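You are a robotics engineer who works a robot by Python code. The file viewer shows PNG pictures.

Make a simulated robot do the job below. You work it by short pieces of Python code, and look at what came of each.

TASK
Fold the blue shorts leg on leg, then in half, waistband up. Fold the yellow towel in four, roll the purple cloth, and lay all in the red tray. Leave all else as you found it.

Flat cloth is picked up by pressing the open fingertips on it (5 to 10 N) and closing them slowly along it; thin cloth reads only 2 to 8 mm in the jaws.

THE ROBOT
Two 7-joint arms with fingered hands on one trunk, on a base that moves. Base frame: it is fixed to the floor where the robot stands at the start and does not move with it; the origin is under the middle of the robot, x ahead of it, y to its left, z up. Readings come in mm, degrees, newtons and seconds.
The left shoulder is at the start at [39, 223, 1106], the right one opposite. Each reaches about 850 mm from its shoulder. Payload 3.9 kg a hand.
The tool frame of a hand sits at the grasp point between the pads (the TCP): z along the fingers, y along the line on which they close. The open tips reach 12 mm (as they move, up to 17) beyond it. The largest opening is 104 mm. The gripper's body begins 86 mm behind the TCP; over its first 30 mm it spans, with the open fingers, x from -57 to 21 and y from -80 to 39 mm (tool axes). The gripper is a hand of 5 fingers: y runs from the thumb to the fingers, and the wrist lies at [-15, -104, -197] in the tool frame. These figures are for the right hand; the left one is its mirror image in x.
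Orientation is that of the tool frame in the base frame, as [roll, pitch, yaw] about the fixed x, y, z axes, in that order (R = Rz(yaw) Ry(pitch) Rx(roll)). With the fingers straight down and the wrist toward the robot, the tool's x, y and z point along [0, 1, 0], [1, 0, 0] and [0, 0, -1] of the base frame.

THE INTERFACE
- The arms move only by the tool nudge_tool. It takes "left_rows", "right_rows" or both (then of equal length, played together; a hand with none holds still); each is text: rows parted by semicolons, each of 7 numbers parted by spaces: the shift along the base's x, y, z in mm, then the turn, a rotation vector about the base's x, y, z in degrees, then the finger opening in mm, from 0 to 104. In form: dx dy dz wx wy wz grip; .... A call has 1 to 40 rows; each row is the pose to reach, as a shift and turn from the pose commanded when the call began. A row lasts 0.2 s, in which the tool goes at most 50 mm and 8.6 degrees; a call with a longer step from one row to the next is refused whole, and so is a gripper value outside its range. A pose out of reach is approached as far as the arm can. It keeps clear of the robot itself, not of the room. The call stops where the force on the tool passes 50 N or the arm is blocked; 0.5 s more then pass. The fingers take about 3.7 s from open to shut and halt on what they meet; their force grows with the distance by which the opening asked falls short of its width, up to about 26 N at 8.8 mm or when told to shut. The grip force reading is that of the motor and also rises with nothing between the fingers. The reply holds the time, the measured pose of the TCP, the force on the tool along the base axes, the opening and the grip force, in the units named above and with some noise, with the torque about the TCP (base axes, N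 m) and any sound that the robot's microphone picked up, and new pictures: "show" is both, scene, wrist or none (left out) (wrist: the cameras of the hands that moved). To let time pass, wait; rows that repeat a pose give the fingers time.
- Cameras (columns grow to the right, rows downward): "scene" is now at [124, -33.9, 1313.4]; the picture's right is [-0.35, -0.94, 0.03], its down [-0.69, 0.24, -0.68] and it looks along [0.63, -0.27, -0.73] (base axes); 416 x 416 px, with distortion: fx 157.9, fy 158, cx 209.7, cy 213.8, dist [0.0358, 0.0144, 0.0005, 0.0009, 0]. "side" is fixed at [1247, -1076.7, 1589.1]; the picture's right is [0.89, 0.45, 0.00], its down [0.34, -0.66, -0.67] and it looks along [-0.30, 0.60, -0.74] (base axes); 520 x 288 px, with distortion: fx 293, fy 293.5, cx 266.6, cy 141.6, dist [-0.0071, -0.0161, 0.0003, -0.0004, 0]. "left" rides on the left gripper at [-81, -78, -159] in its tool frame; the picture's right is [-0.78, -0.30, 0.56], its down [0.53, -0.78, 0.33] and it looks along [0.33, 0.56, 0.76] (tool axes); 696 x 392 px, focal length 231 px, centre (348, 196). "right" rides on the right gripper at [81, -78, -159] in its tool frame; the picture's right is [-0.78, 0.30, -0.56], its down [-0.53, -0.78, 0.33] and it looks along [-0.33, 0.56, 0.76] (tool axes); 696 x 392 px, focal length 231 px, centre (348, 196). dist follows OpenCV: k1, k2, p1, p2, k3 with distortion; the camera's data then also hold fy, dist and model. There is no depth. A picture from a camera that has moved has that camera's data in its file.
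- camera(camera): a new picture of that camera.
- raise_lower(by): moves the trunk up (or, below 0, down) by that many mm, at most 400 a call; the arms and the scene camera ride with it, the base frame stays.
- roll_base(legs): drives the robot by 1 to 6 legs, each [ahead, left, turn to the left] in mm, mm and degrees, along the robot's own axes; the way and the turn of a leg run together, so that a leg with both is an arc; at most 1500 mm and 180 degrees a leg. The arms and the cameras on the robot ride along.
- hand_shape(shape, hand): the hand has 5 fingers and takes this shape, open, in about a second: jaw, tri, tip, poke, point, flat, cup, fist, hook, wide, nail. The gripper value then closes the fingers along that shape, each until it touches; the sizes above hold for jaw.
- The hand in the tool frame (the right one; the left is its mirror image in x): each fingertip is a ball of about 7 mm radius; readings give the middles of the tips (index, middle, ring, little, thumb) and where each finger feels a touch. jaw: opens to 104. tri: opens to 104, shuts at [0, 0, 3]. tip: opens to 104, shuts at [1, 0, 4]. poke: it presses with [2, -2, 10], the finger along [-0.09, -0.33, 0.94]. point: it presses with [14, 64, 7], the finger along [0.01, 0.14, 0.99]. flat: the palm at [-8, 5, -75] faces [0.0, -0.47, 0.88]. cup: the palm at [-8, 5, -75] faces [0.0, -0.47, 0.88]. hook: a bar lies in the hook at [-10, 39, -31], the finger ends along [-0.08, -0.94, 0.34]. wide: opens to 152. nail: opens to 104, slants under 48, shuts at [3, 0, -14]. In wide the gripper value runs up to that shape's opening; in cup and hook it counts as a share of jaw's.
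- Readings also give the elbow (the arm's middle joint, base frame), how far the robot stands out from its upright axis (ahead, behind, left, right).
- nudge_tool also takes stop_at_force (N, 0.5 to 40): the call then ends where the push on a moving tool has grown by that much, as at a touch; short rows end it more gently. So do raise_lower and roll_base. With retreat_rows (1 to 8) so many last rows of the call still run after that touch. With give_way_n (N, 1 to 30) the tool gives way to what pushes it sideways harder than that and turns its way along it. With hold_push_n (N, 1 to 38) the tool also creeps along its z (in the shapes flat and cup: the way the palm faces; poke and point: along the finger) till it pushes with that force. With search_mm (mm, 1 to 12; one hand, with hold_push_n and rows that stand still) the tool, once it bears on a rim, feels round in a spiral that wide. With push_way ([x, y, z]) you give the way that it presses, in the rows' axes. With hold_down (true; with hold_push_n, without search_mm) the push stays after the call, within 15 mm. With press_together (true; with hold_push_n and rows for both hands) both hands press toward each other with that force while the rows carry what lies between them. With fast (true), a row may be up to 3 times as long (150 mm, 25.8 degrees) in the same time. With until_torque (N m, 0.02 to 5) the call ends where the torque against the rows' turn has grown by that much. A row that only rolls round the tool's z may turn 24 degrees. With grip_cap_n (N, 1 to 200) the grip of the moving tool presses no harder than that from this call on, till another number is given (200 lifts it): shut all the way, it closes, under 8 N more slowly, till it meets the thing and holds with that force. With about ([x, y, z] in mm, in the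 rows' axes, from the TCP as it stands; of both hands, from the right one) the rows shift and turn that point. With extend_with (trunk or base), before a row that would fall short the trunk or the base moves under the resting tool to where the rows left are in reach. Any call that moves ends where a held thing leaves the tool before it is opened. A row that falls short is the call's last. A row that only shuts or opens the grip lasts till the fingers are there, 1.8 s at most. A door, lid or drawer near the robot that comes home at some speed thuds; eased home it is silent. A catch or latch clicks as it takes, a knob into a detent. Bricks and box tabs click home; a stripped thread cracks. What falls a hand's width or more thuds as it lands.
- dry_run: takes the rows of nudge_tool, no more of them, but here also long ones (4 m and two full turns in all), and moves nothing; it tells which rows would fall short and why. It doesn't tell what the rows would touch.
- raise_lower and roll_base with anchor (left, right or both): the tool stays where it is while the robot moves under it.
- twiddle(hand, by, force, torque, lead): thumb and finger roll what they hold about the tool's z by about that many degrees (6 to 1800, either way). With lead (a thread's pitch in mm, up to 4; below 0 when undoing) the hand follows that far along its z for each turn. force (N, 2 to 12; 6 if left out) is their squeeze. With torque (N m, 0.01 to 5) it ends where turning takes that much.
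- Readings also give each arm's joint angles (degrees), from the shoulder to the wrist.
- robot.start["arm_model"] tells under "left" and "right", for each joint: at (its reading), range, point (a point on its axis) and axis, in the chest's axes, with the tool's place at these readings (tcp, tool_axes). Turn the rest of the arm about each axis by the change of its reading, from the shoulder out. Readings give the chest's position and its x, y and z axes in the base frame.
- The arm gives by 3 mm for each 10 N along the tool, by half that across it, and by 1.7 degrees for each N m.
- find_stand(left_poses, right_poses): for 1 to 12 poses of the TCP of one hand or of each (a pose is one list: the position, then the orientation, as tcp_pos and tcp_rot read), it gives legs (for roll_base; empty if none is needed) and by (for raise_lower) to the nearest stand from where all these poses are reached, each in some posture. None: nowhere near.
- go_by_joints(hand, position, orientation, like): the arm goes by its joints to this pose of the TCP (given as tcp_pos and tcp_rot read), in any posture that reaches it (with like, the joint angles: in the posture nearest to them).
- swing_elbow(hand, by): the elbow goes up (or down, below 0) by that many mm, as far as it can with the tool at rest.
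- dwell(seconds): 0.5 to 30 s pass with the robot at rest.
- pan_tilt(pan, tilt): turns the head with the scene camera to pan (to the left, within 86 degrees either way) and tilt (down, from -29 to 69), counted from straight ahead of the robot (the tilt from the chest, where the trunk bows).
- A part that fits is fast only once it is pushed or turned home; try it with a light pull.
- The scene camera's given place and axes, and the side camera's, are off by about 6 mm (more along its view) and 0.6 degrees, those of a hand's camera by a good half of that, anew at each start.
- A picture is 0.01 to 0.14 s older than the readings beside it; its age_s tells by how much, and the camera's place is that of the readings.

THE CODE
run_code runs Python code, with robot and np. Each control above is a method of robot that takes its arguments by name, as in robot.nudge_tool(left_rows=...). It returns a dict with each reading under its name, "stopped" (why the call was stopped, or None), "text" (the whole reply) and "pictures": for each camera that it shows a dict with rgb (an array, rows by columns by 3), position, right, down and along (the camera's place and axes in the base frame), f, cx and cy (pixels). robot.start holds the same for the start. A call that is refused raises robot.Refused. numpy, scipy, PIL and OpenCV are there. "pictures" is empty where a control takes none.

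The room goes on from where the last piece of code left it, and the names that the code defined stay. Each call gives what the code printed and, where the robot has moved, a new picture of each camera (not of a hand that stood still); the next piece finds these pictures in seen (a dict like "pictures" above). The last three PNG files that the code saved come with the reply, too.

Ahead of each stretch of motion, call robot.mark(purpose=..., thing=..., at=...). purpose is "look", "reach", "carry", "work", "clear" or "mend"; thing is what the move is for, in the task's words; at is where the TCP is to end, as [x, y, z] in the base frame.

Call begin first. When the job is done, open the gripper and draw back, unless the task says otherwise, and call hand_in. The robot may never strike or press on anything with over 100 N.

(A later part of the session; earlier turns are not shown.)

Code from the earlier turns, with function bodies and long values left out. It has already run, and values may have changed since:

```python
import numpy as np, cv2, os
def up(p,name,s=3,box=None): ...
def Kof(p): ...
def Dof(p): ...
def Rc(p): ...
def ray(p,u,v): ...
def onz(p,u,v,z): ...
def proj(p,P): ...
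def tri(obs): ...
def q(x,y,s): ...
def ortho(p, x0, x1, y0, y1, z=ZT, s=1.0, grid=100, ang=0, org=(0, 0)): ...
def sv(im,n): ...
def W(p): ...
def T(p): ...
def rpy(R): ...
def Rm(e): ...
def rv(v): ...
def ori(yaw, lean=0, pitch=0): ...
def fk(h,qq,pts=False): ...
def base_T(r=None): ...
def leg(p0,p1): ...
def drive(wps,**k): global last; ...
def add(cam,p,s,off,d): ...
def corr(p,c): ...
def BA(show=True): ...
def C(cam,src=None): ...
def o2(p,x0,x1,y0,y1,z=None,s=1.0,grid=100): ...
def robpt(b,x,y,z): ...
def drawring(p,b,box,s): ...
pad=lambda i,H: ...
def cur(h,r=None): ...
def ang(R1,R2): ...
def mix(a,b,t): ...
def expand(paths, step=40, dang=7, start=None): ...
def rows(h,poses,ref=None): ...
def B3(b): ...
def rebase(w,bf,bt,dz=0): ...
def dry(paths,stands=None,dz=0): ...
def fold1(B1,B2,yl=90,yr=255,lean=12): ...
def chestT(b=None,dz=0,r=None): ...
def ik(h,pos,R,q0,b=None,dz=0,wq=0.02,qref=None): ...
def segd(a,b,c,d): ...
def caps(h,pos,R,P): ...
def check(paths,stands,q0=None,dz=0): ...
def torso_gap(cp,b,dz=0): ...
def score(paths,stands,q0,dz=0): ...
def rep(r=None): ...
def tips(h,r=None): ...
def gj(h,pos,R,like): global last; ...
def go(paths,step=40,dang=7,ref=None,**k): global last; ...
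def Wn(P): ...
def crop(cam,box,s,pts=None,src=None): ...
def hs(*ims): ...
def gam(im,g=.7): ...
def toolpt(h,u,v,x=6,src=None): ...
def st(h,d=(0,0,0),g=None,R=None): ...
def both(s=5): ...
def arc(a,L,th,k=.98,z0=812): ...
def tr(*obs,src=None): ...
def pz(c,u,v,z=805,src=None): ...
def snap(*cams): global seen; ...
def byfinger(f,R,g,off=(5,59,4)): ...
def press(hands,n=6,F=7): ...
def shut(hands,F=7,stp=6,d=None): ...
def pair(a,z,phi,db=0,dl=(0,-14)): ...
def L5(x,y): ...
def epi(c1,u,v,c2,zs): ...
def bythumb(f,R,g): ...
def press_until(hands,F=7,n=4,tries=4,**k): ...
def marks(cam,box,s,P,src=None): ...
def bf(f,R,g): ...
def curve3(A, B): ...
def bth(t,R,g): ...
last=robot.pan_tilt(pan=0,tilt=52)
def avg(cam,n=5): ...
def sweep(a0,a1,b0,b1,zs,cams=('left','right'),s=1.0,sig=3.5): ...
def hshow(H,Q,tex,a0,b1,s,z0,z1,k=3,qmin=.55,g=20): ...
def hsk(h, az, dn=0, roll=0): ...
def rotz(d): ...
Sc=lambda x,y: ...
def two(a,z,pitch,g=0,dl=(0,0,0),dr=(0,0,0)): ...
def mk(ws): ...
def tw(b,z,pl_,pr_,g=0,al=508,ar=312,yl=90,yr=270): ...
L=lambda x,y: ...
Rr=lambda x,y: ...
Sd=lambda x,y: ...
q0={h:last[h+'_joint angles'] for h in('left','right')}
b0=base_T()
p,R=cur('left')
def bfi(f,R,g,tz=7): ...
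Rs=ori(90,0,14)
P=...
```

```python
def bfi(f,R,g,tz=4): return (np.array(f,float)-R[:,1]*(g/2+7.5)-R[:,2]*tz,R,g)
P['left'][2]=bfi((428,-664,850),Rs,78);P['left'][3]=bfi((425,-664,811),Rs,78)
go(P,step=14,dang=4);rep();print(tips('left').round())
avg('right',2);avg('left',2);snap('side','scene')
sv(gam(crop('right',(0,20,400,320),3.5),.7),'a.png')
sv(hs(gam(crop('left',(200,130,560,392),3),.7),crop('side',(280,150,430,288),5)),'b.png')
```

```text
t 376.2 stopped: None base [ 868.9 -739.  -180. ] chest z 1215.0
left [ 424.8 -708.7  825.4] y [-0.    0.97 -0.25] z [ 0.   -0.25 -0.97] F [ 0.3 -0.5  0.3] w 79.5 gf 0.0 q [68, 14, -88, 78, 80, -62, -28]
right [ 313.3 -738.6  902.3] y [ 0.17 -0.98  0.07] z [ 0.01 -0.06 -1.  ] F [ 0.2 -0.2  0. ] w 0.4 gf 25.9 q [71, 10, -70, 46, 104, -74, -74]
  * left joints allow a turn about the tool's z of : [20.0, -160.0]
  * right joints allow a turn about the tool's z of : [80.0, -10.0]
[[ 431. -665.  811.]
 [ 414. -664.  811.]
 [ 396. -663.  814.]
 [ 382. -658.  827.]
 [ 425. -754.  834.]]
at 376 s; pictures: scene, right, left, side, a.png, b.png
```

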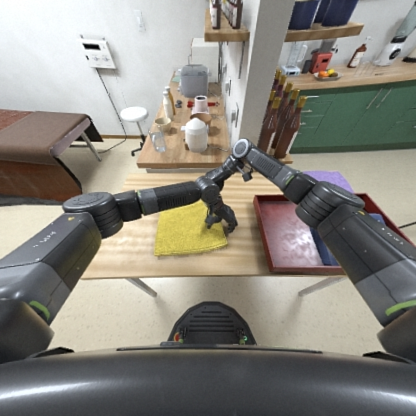

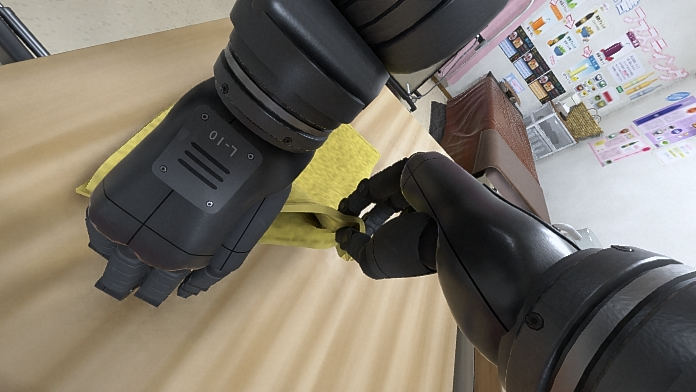

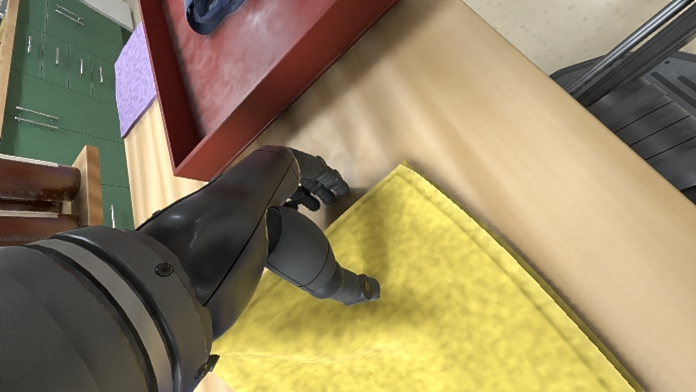

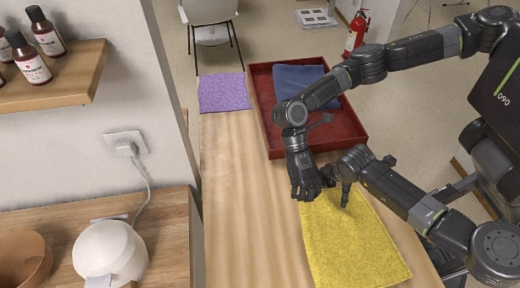

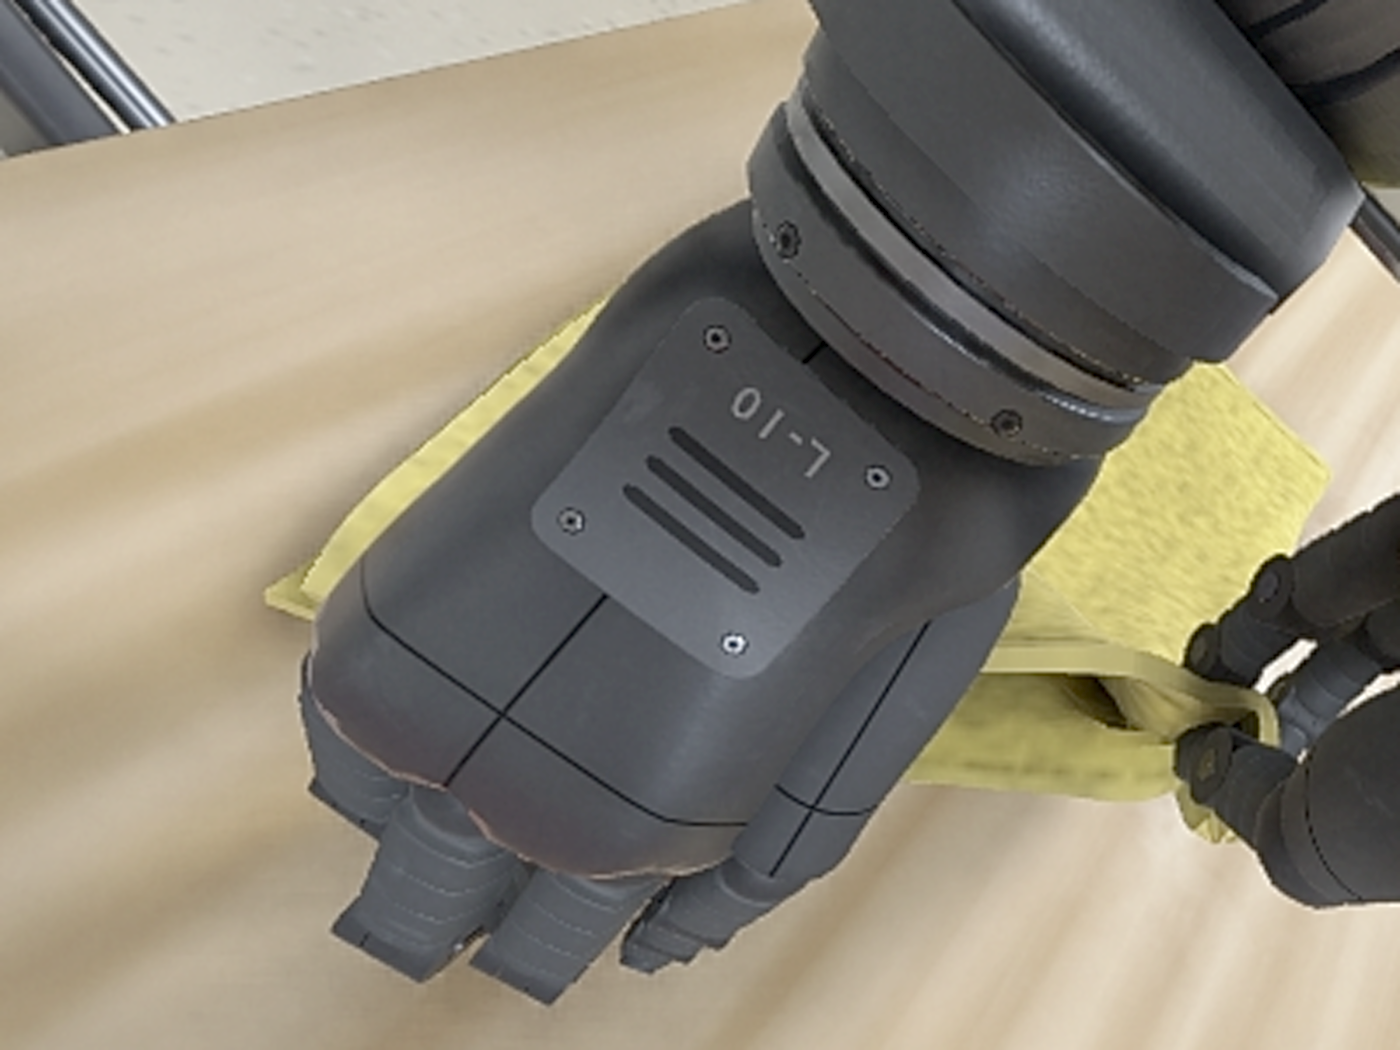

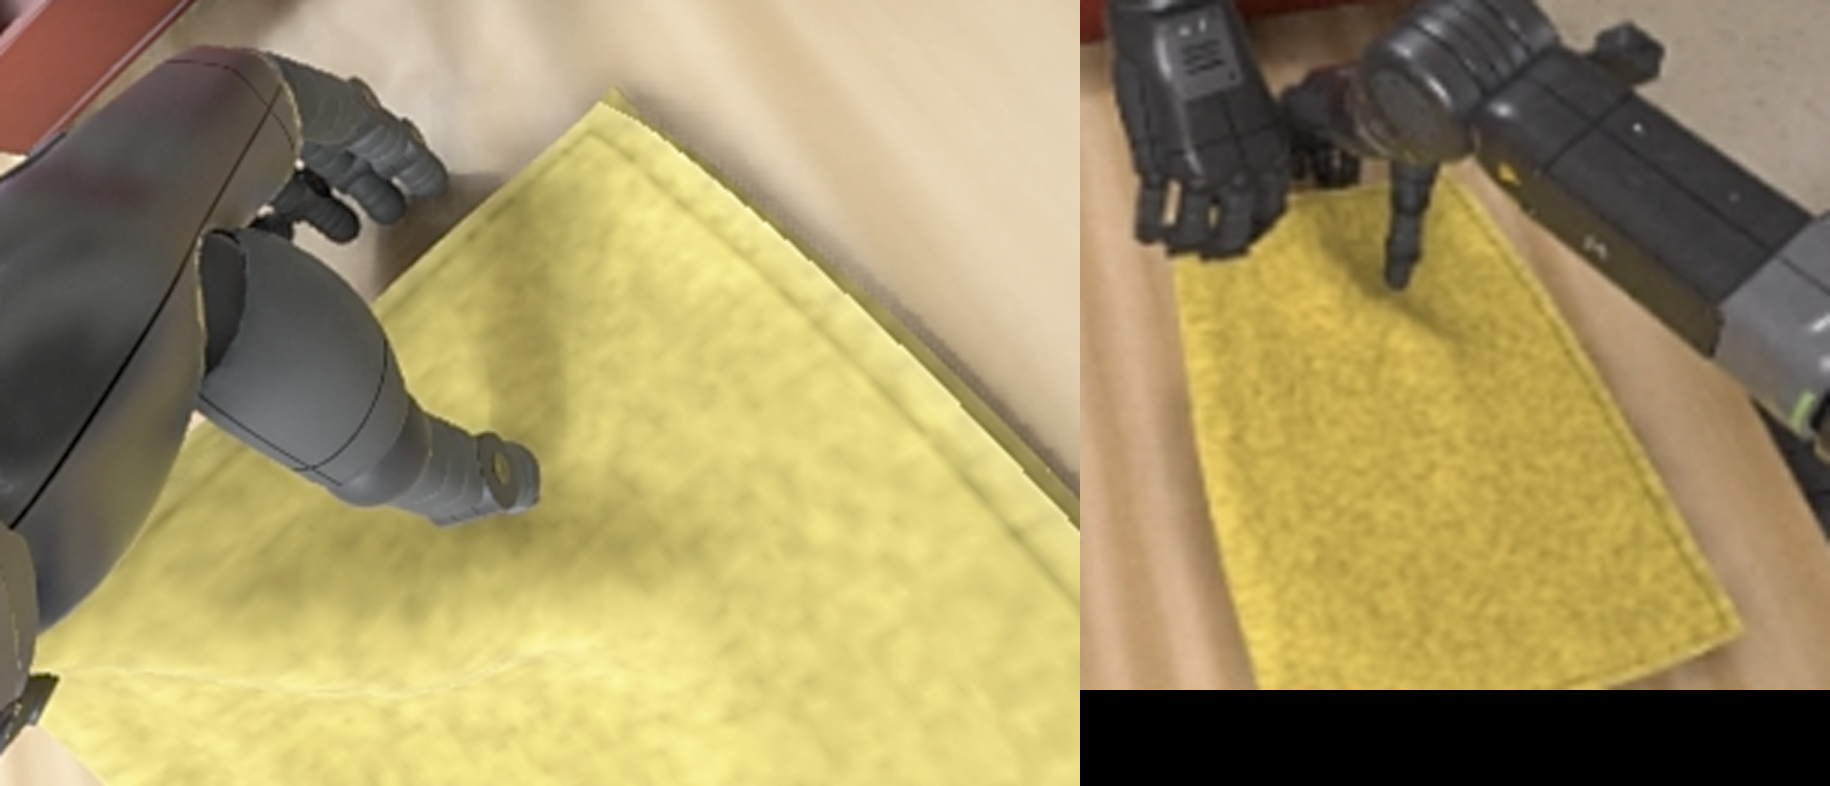

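```python
P={'left':[bfi((410,-674,809),Rs,70),bfi((410,-694,808.5),ori(90,0,16),54),bfi((412,-714,808.5),ori(90,0,18),44)]}
print(dry(P));go(P,step=7,dang=3);rep();print(tips('left').round())
avg('right',2);avg('left',2);snap('side','scene')
sv(gam(crop('right',(0,20,400,320),3.5),.7),'a.png')
sv(hs(gam(crop('left',(200,130,560,392),3),.7),crop('scene',(185,195,250,260),11)),'b.png')
```

```text
every row is in reach
t 378.3 stopped: None base [ 868.9 -739.  -180. ] chest z 1215.0
left [ 411.9 -741.3  821.6] y [-0.    0.95 -0.3 ] z [-0.   -0.3  -0.95] F [ 0.1 -0.2  0.5] w 27.8 gf 4.5 q [69, 16, -88, 77, 80, -64, -31]
right [ 313.4 -738.7  902.2] y [ 0.17 -0.98  0.07] z [ 0.01 -0.06 -1.  ] F [ 0.2 -0.1 -0.1] w 0.4 gf 25.6 q [71, 10, -70, 46, 104, -74, -74]
  * left joints allow a turn about the tool's z of : [10.0, -170.0]
[[ 418. -726.  814.]
 [ 401. -724.  813.]
 [ 384. -722.  814.]
 [ 368. -716.  826.]
 [ 413. -748.  826.]]
at 378 s; pictures: scene, left, side, a.png, b.png
```

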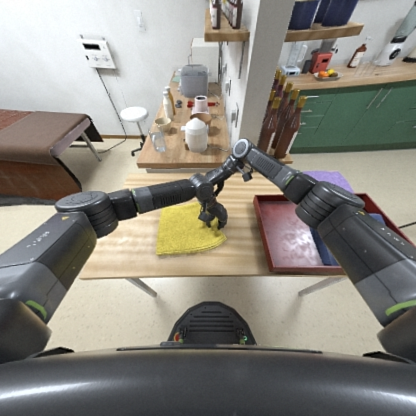

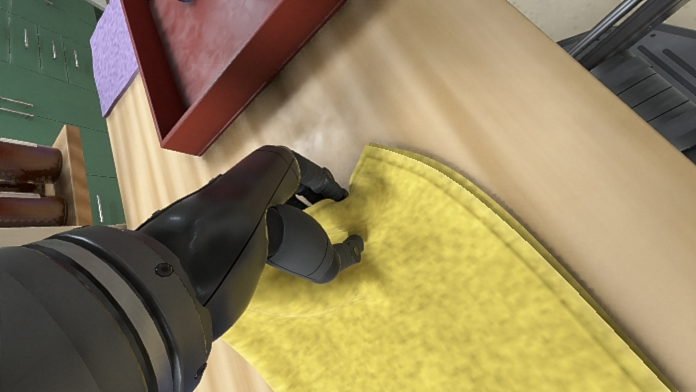

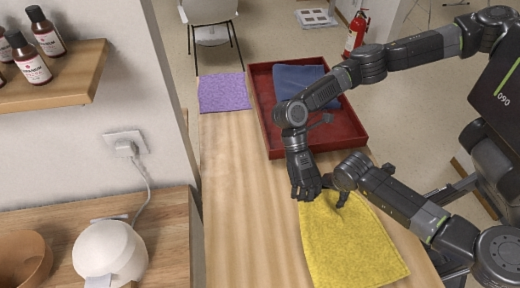

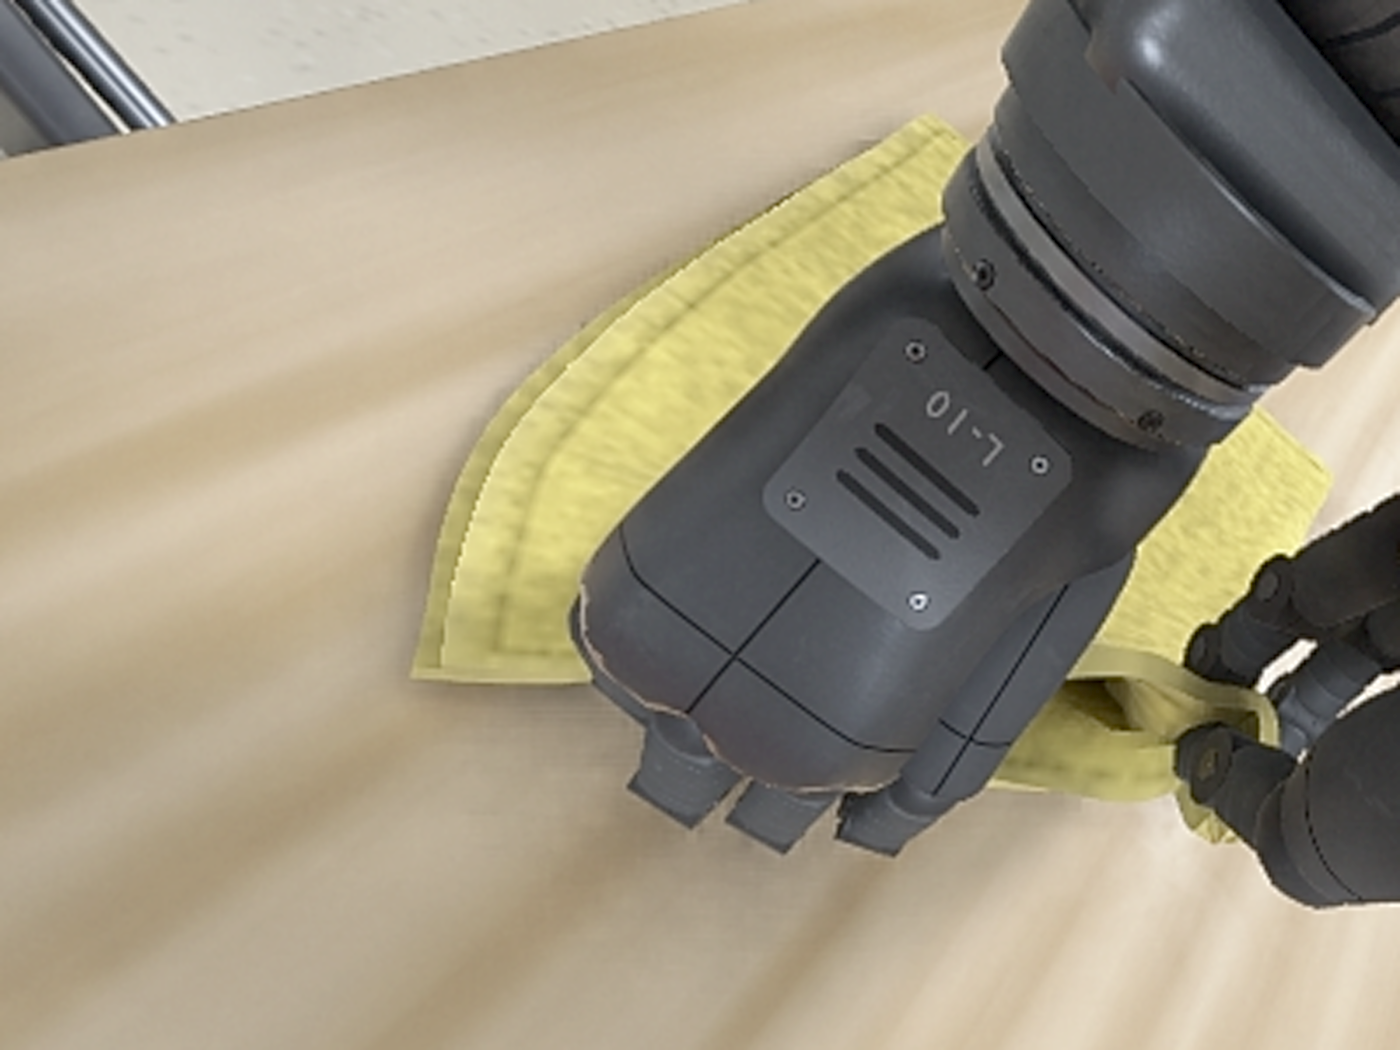

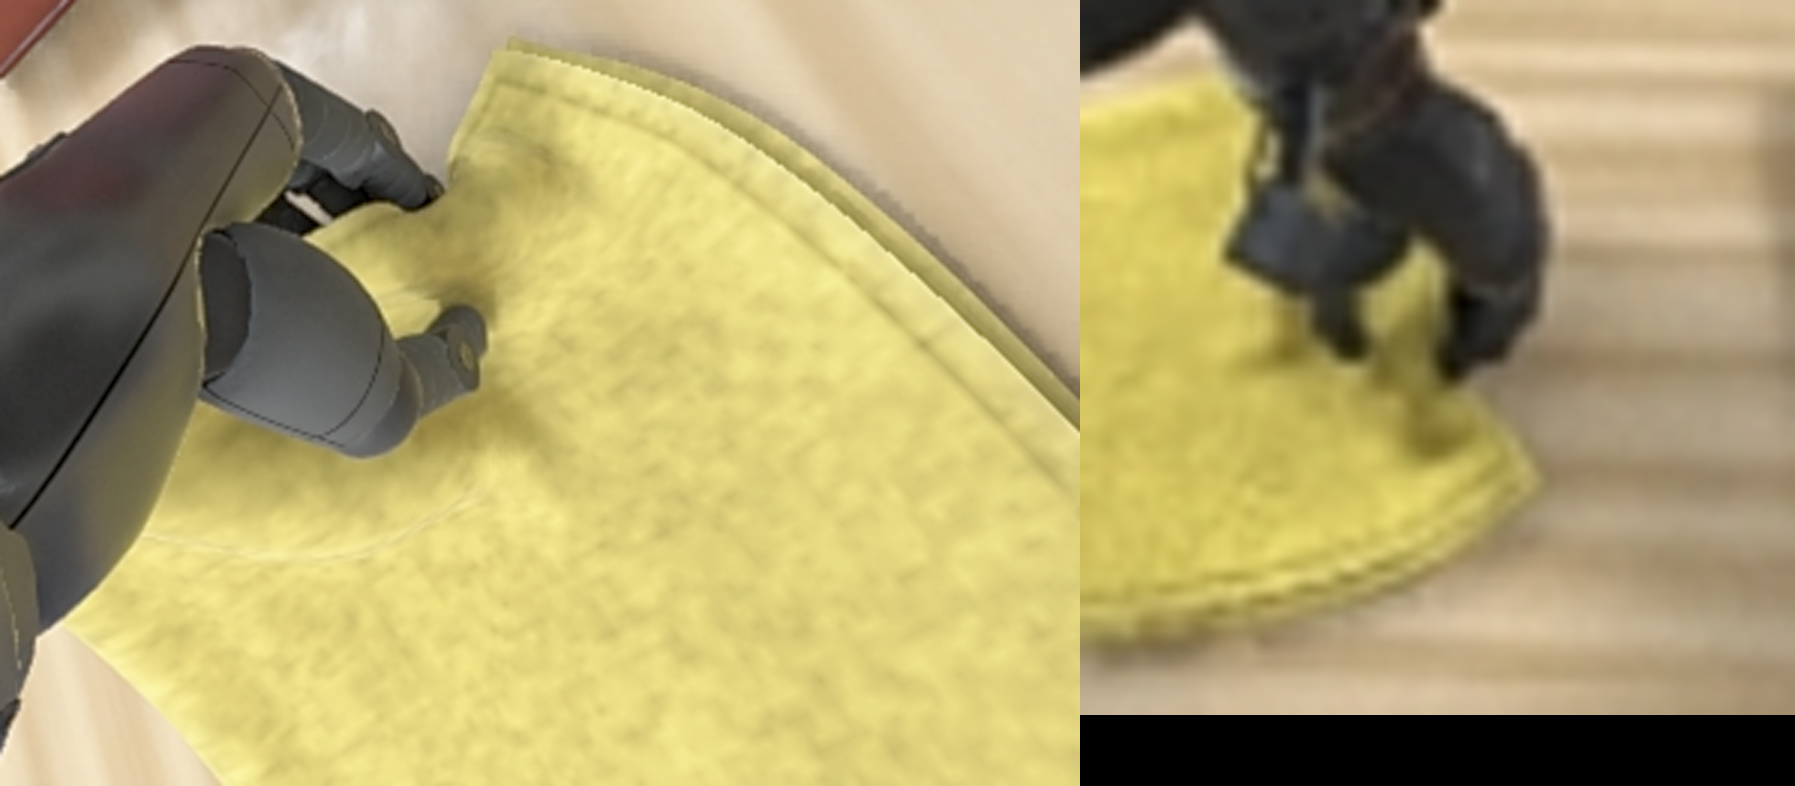

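```python
print(last['text'])
sv(gam(crop('left',(280,130,400,270),8),.6),'a.png')
sv(gam(crop('side',(290,160,400,230),10),.7),'b.png')
sv(gam(o2(C('left'),340,560,-860,-640,z=812,s=3.5,grid=20),.8),'c.png')
```

```text
time_s: 378.3
left_tcp_pos: [1240.0, -587.9, 821.6]
left_tcp_rot: [-162.3, -0.1, -143.4]
left_force: [0.2, -0.1, 0.5]
left_torque: [0.03, 0.07, 0.01]
left_gripper_width: 27.8
left_grip_force: 4.5
left_shape: jaw
left_fingertips: [[-6.1, 16.8, 2.2], [10.8, 19.3, 3.1], [27.7, 20.2, 1.4], [43.4, 22.8, -12.2], [-0.8, -7.7, -1.6]]
left_joint angles: [69.1, 15.9, -88.4, 76.8, 80.1, -64.1, -30.7]
left_elbow: [1530.0, -739.0, 1096.0]
right_tcp_pos: [1159.3, -644.4, 902.2]
right_tcp_rot: [176.2, -0.2, 46.5]
right_force: [0.2, 0.0, -0.1]
right_torque: [-0.01, 0.03, -0.02]
right_gripper_width: 0.4
right_grip_force: 25.6
right_shape: jaw
right_fingertips: [[11.3, 11.3, 4.7], [-11.2, 5.3, 2.5], [-26.7, 1.3, -0.8], [-42.5, 3.5, -11.9], [4.5, 1.0, 0.0]]
right_joint angles: [71.4, 10.2, -69.8, 45.8, 103.9, -74.0, -73.9]
right_elbow: [1190.0, -298.0, 1113.0]
left joints allow a turn about the tool's z of: [10.0, -170.0]
trunk travel left (down, up): [-329.0, 62.0]
robot x, y, heading: [1606.1, -314.2, -143.5]
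stands out: [640.0, 350.0, 360.0, 340.0]
chest position: [1625.2, -303.6, 1215.0]
chest axes: [[-0.8045, -0.5937, -0.0178], [0.5938, -0.8046, 0.0], [-0.0143, -0.0106, 0.9998]]
head pan, tilt: [0.0, 52.1]
at 378 s; pictures: a.png, b.png, c.png
```

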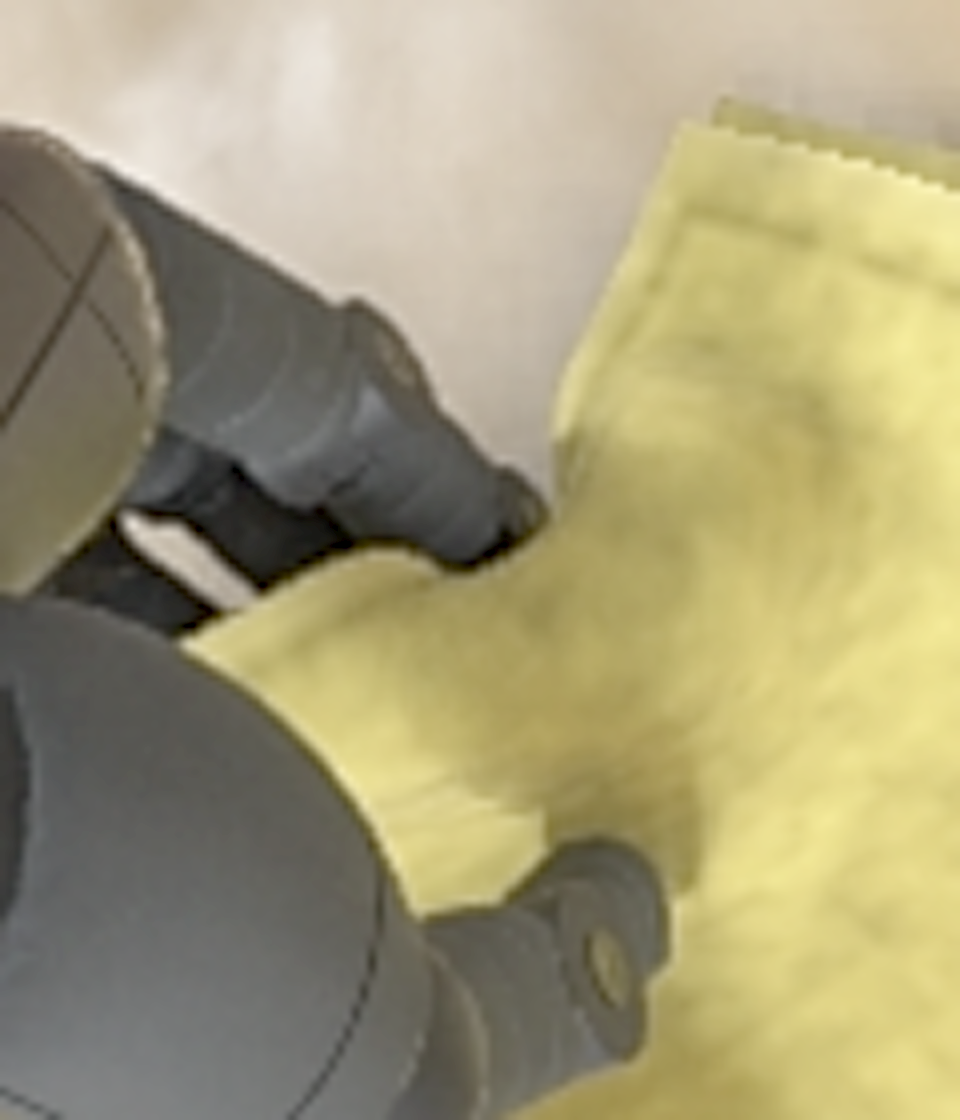

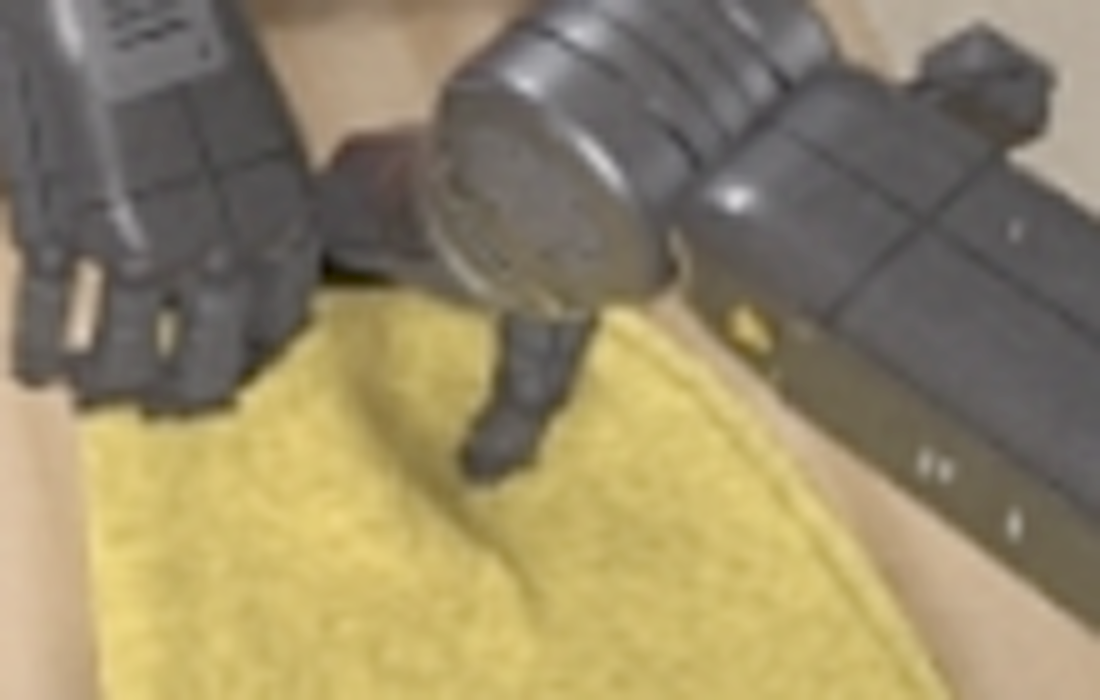

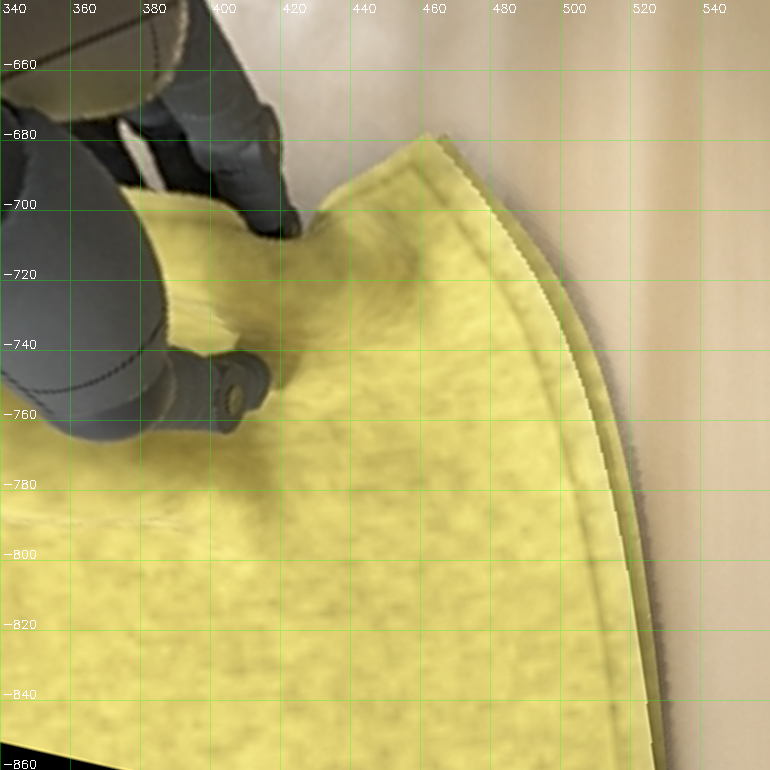

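```python
Rs=ori(90,0,18)
go({'left':[bfi((412,-718,809),Rs,58)]*3})
print(last['left_gripper_width'],tips('left').round())
go({'left':[bfi((435,-714,808.5),Rs,58),bfi((462,-708,808.5),Rs,58)]},step=7);rep();print(tips('left').round())
avg('right',2);avg('left',2);snap('side','scene')
sv(gam(crop('right',(0,20,400,320),3.5),.7),'a.png')
sv(hs(gam(crop('left',(260,130,500,340),4),.7),crop('scene',(185,195,250,260),11)),'b.png')
sv(gam(o2(C('left'),380,560,-800,-640,z=812,s=3.5,grid=20),.8),'c.png')
```

```text
57.4 [[ 418. -717.  810.]
 [ 401. -718.  810.]
 [ 384. -716.  813.]
 [ 371. -710.  824.]
 [ 412. -787.  834.]]
t 382.1 stopped: None base [ 868.9 -739.  -180. ] chest z 1215.9
left [ 462.6 -741.8  823.1] y [-0.    0.95 -0.31] z [ 0.   -0.31 -0.95] F [-0.  -0.4  0.3] w 58.1 gf 0.0 q [68, 20, -91, 90, 75, -64, -20]
right [ 313.5 -738.8  902.3] y [ 0.17 -0.98  0.07] z [ 0.01 -0.06 -1.  ] F [ 0.3 -0.1 -0.1] w 0.4 gf 25.9 q [71, 10, -70, 46, 104, -74, -74]
  * left joints allow a turn about the tool's z of : [60.0, -110.0]
[[ 469. -708.  808.]
 [ 452. -708.  808.]
 [ 435. -706.  812.]
 [ 421. -701.  823.]
 [ 462. -778.  832.]]
at 382 s; pictures: scene, left, side, a.png, b.png, c.png
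```

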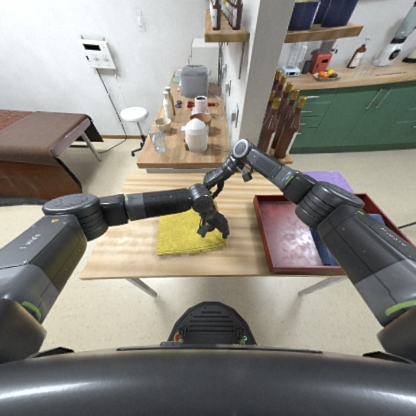

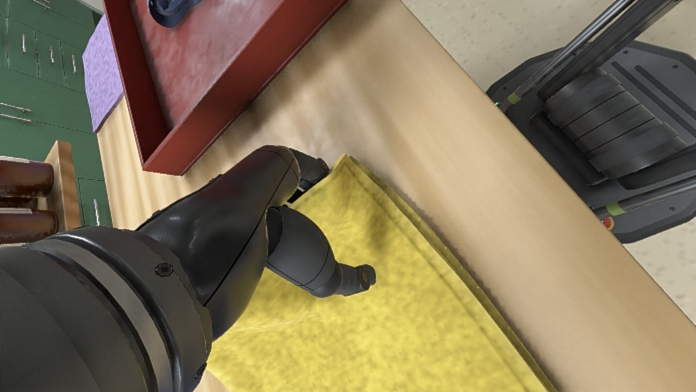

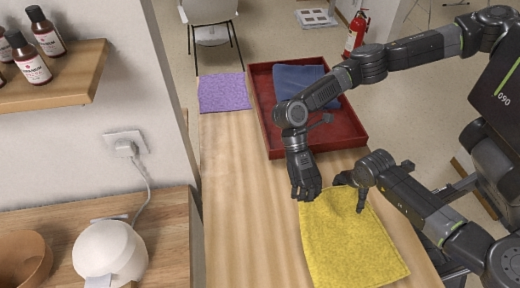

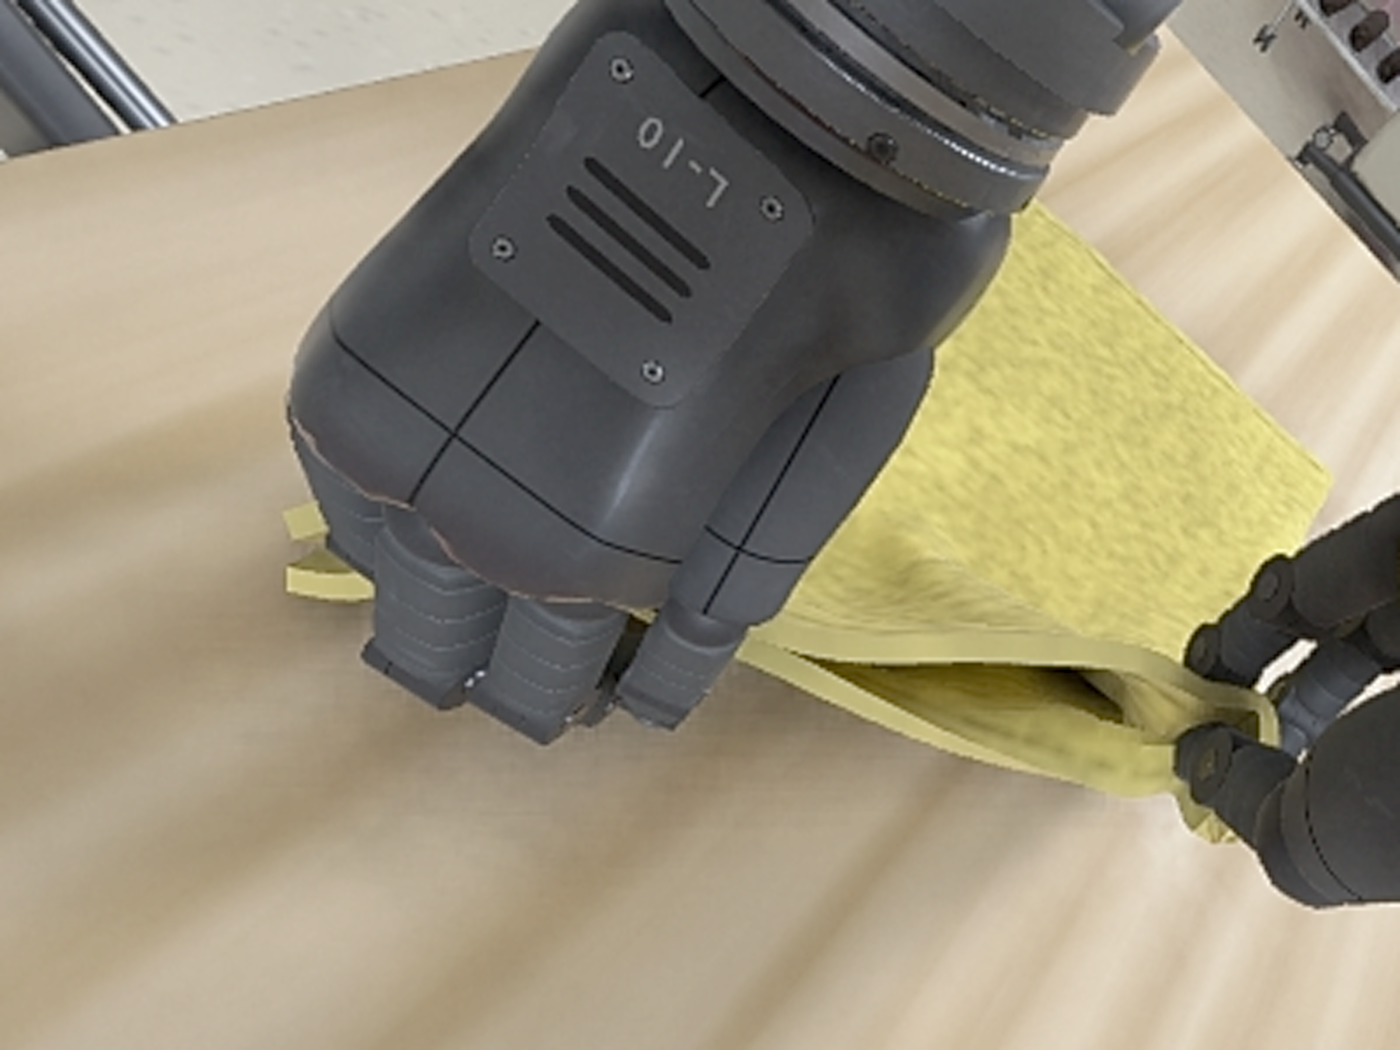

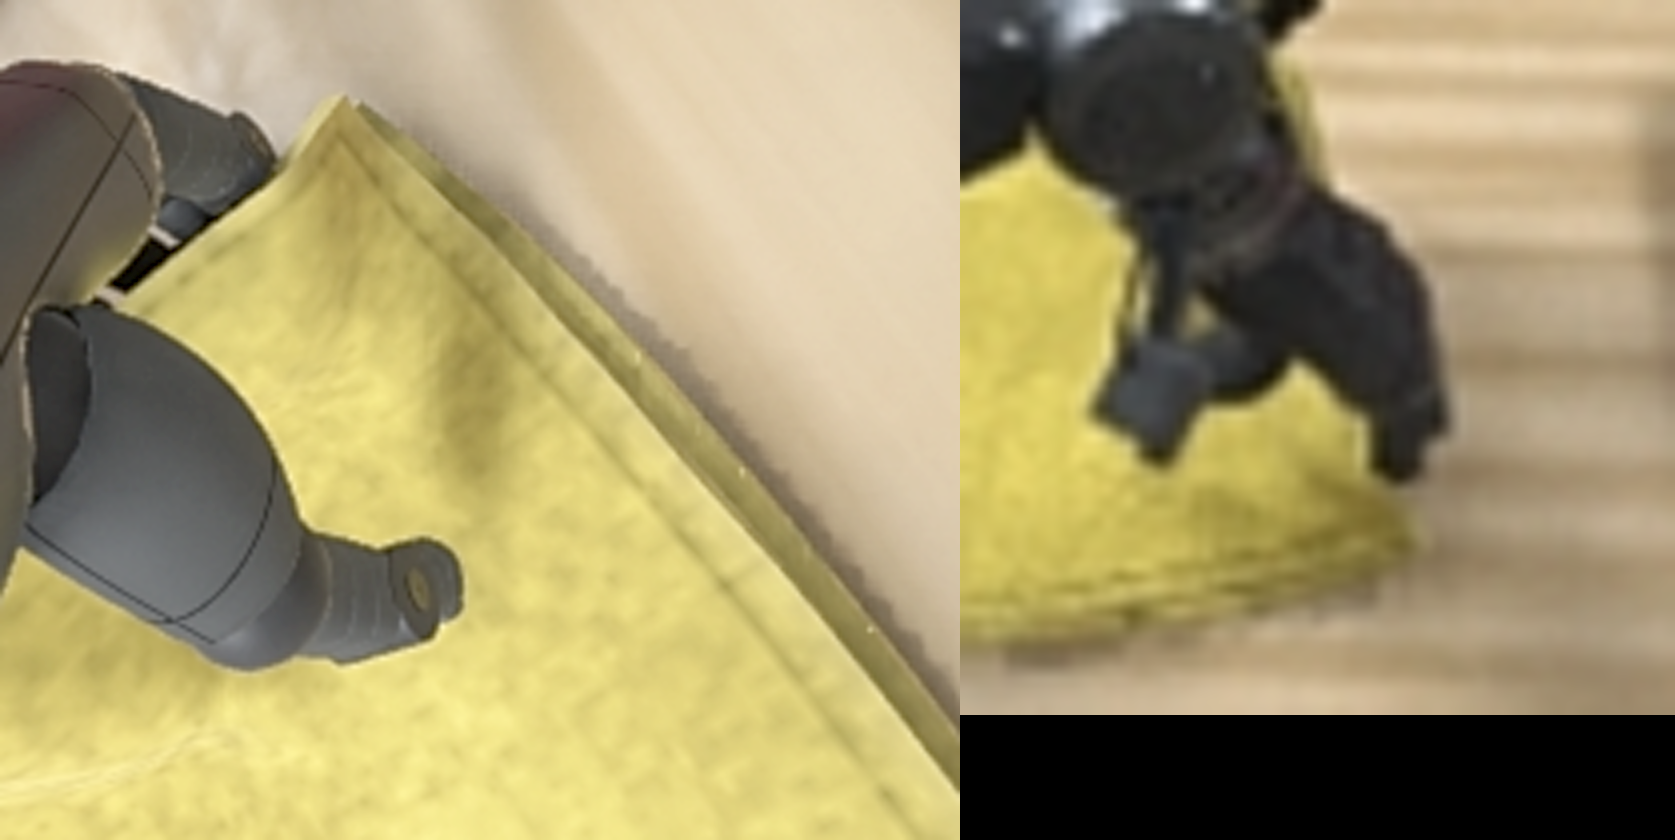

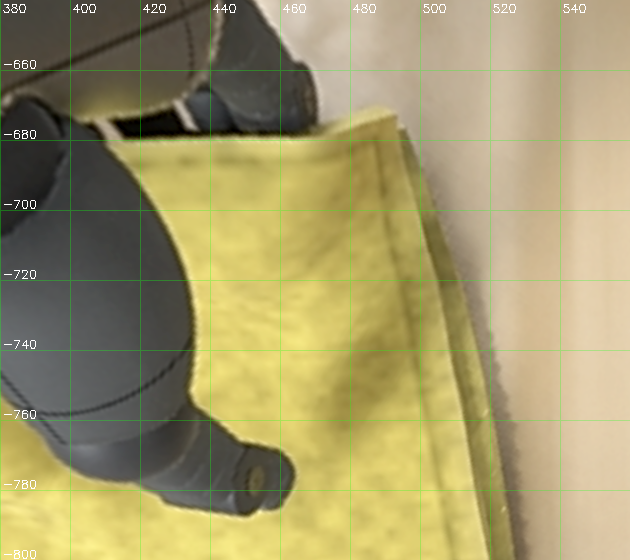

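```python
Rs=ori(90,0,28);f=(472,-708,817)
P={'left':[bfi(f,Rs,58)]+[bfi(f,Rs,g) for g in (50,42,34,26,18,10)]+[bfi(f,Rs,0)]*4}
print(dry(P));go(P,step=8,dang=3);rep();print(tips('left').round())
avg('right',2);avg('left',2);snap('side','scene')
sv(gam(crop('right',(0,20,400,320),3.5),.7),'a.png')
sv(hs(gam(crop('left',(260,130,500,340),4),.7),crop('scene',(185,195,250,260),11)),'b.png')
```

```text
every row is in reach
t 385.4 stopped: None base [ 868.9 -739.  -180. ] chest z 1215.9
left [ 471.9 -712.3  824.2] y [ 0.01  0.88 -0.47] z [-0.   -0.47 -0.88] F [ 0.2 -0.8  0.3] w 0.0 gf 26.3 q [71, 9, -94, 84, 73, -72, -14]
right [ 313.4 -738.5  902.2] y [ 0.17 -0.98  0.07] z [ 0.02 -0.07 -1.  ] F [0.3 0.  0. ] w 0.4 gf 25.8 q [71, 10, -70, 46, 104, -74, -74]
  * left_mean force : [0.51, -0.49, 0.29]
  * right_mean force : [0.17, 0.03, 0.0]
  * left joints allow a turn about the tool's z of : [70.0, -130.0]
[[ 478. -710.  818.]
 [ 462. -711.  818.]
 [ 444. -710.  823.]
 [ 429. -706.  834.]
 [ 471. -725.  825.]]
at 386 s; pictures: scene, left, side, a.png, b.png
```

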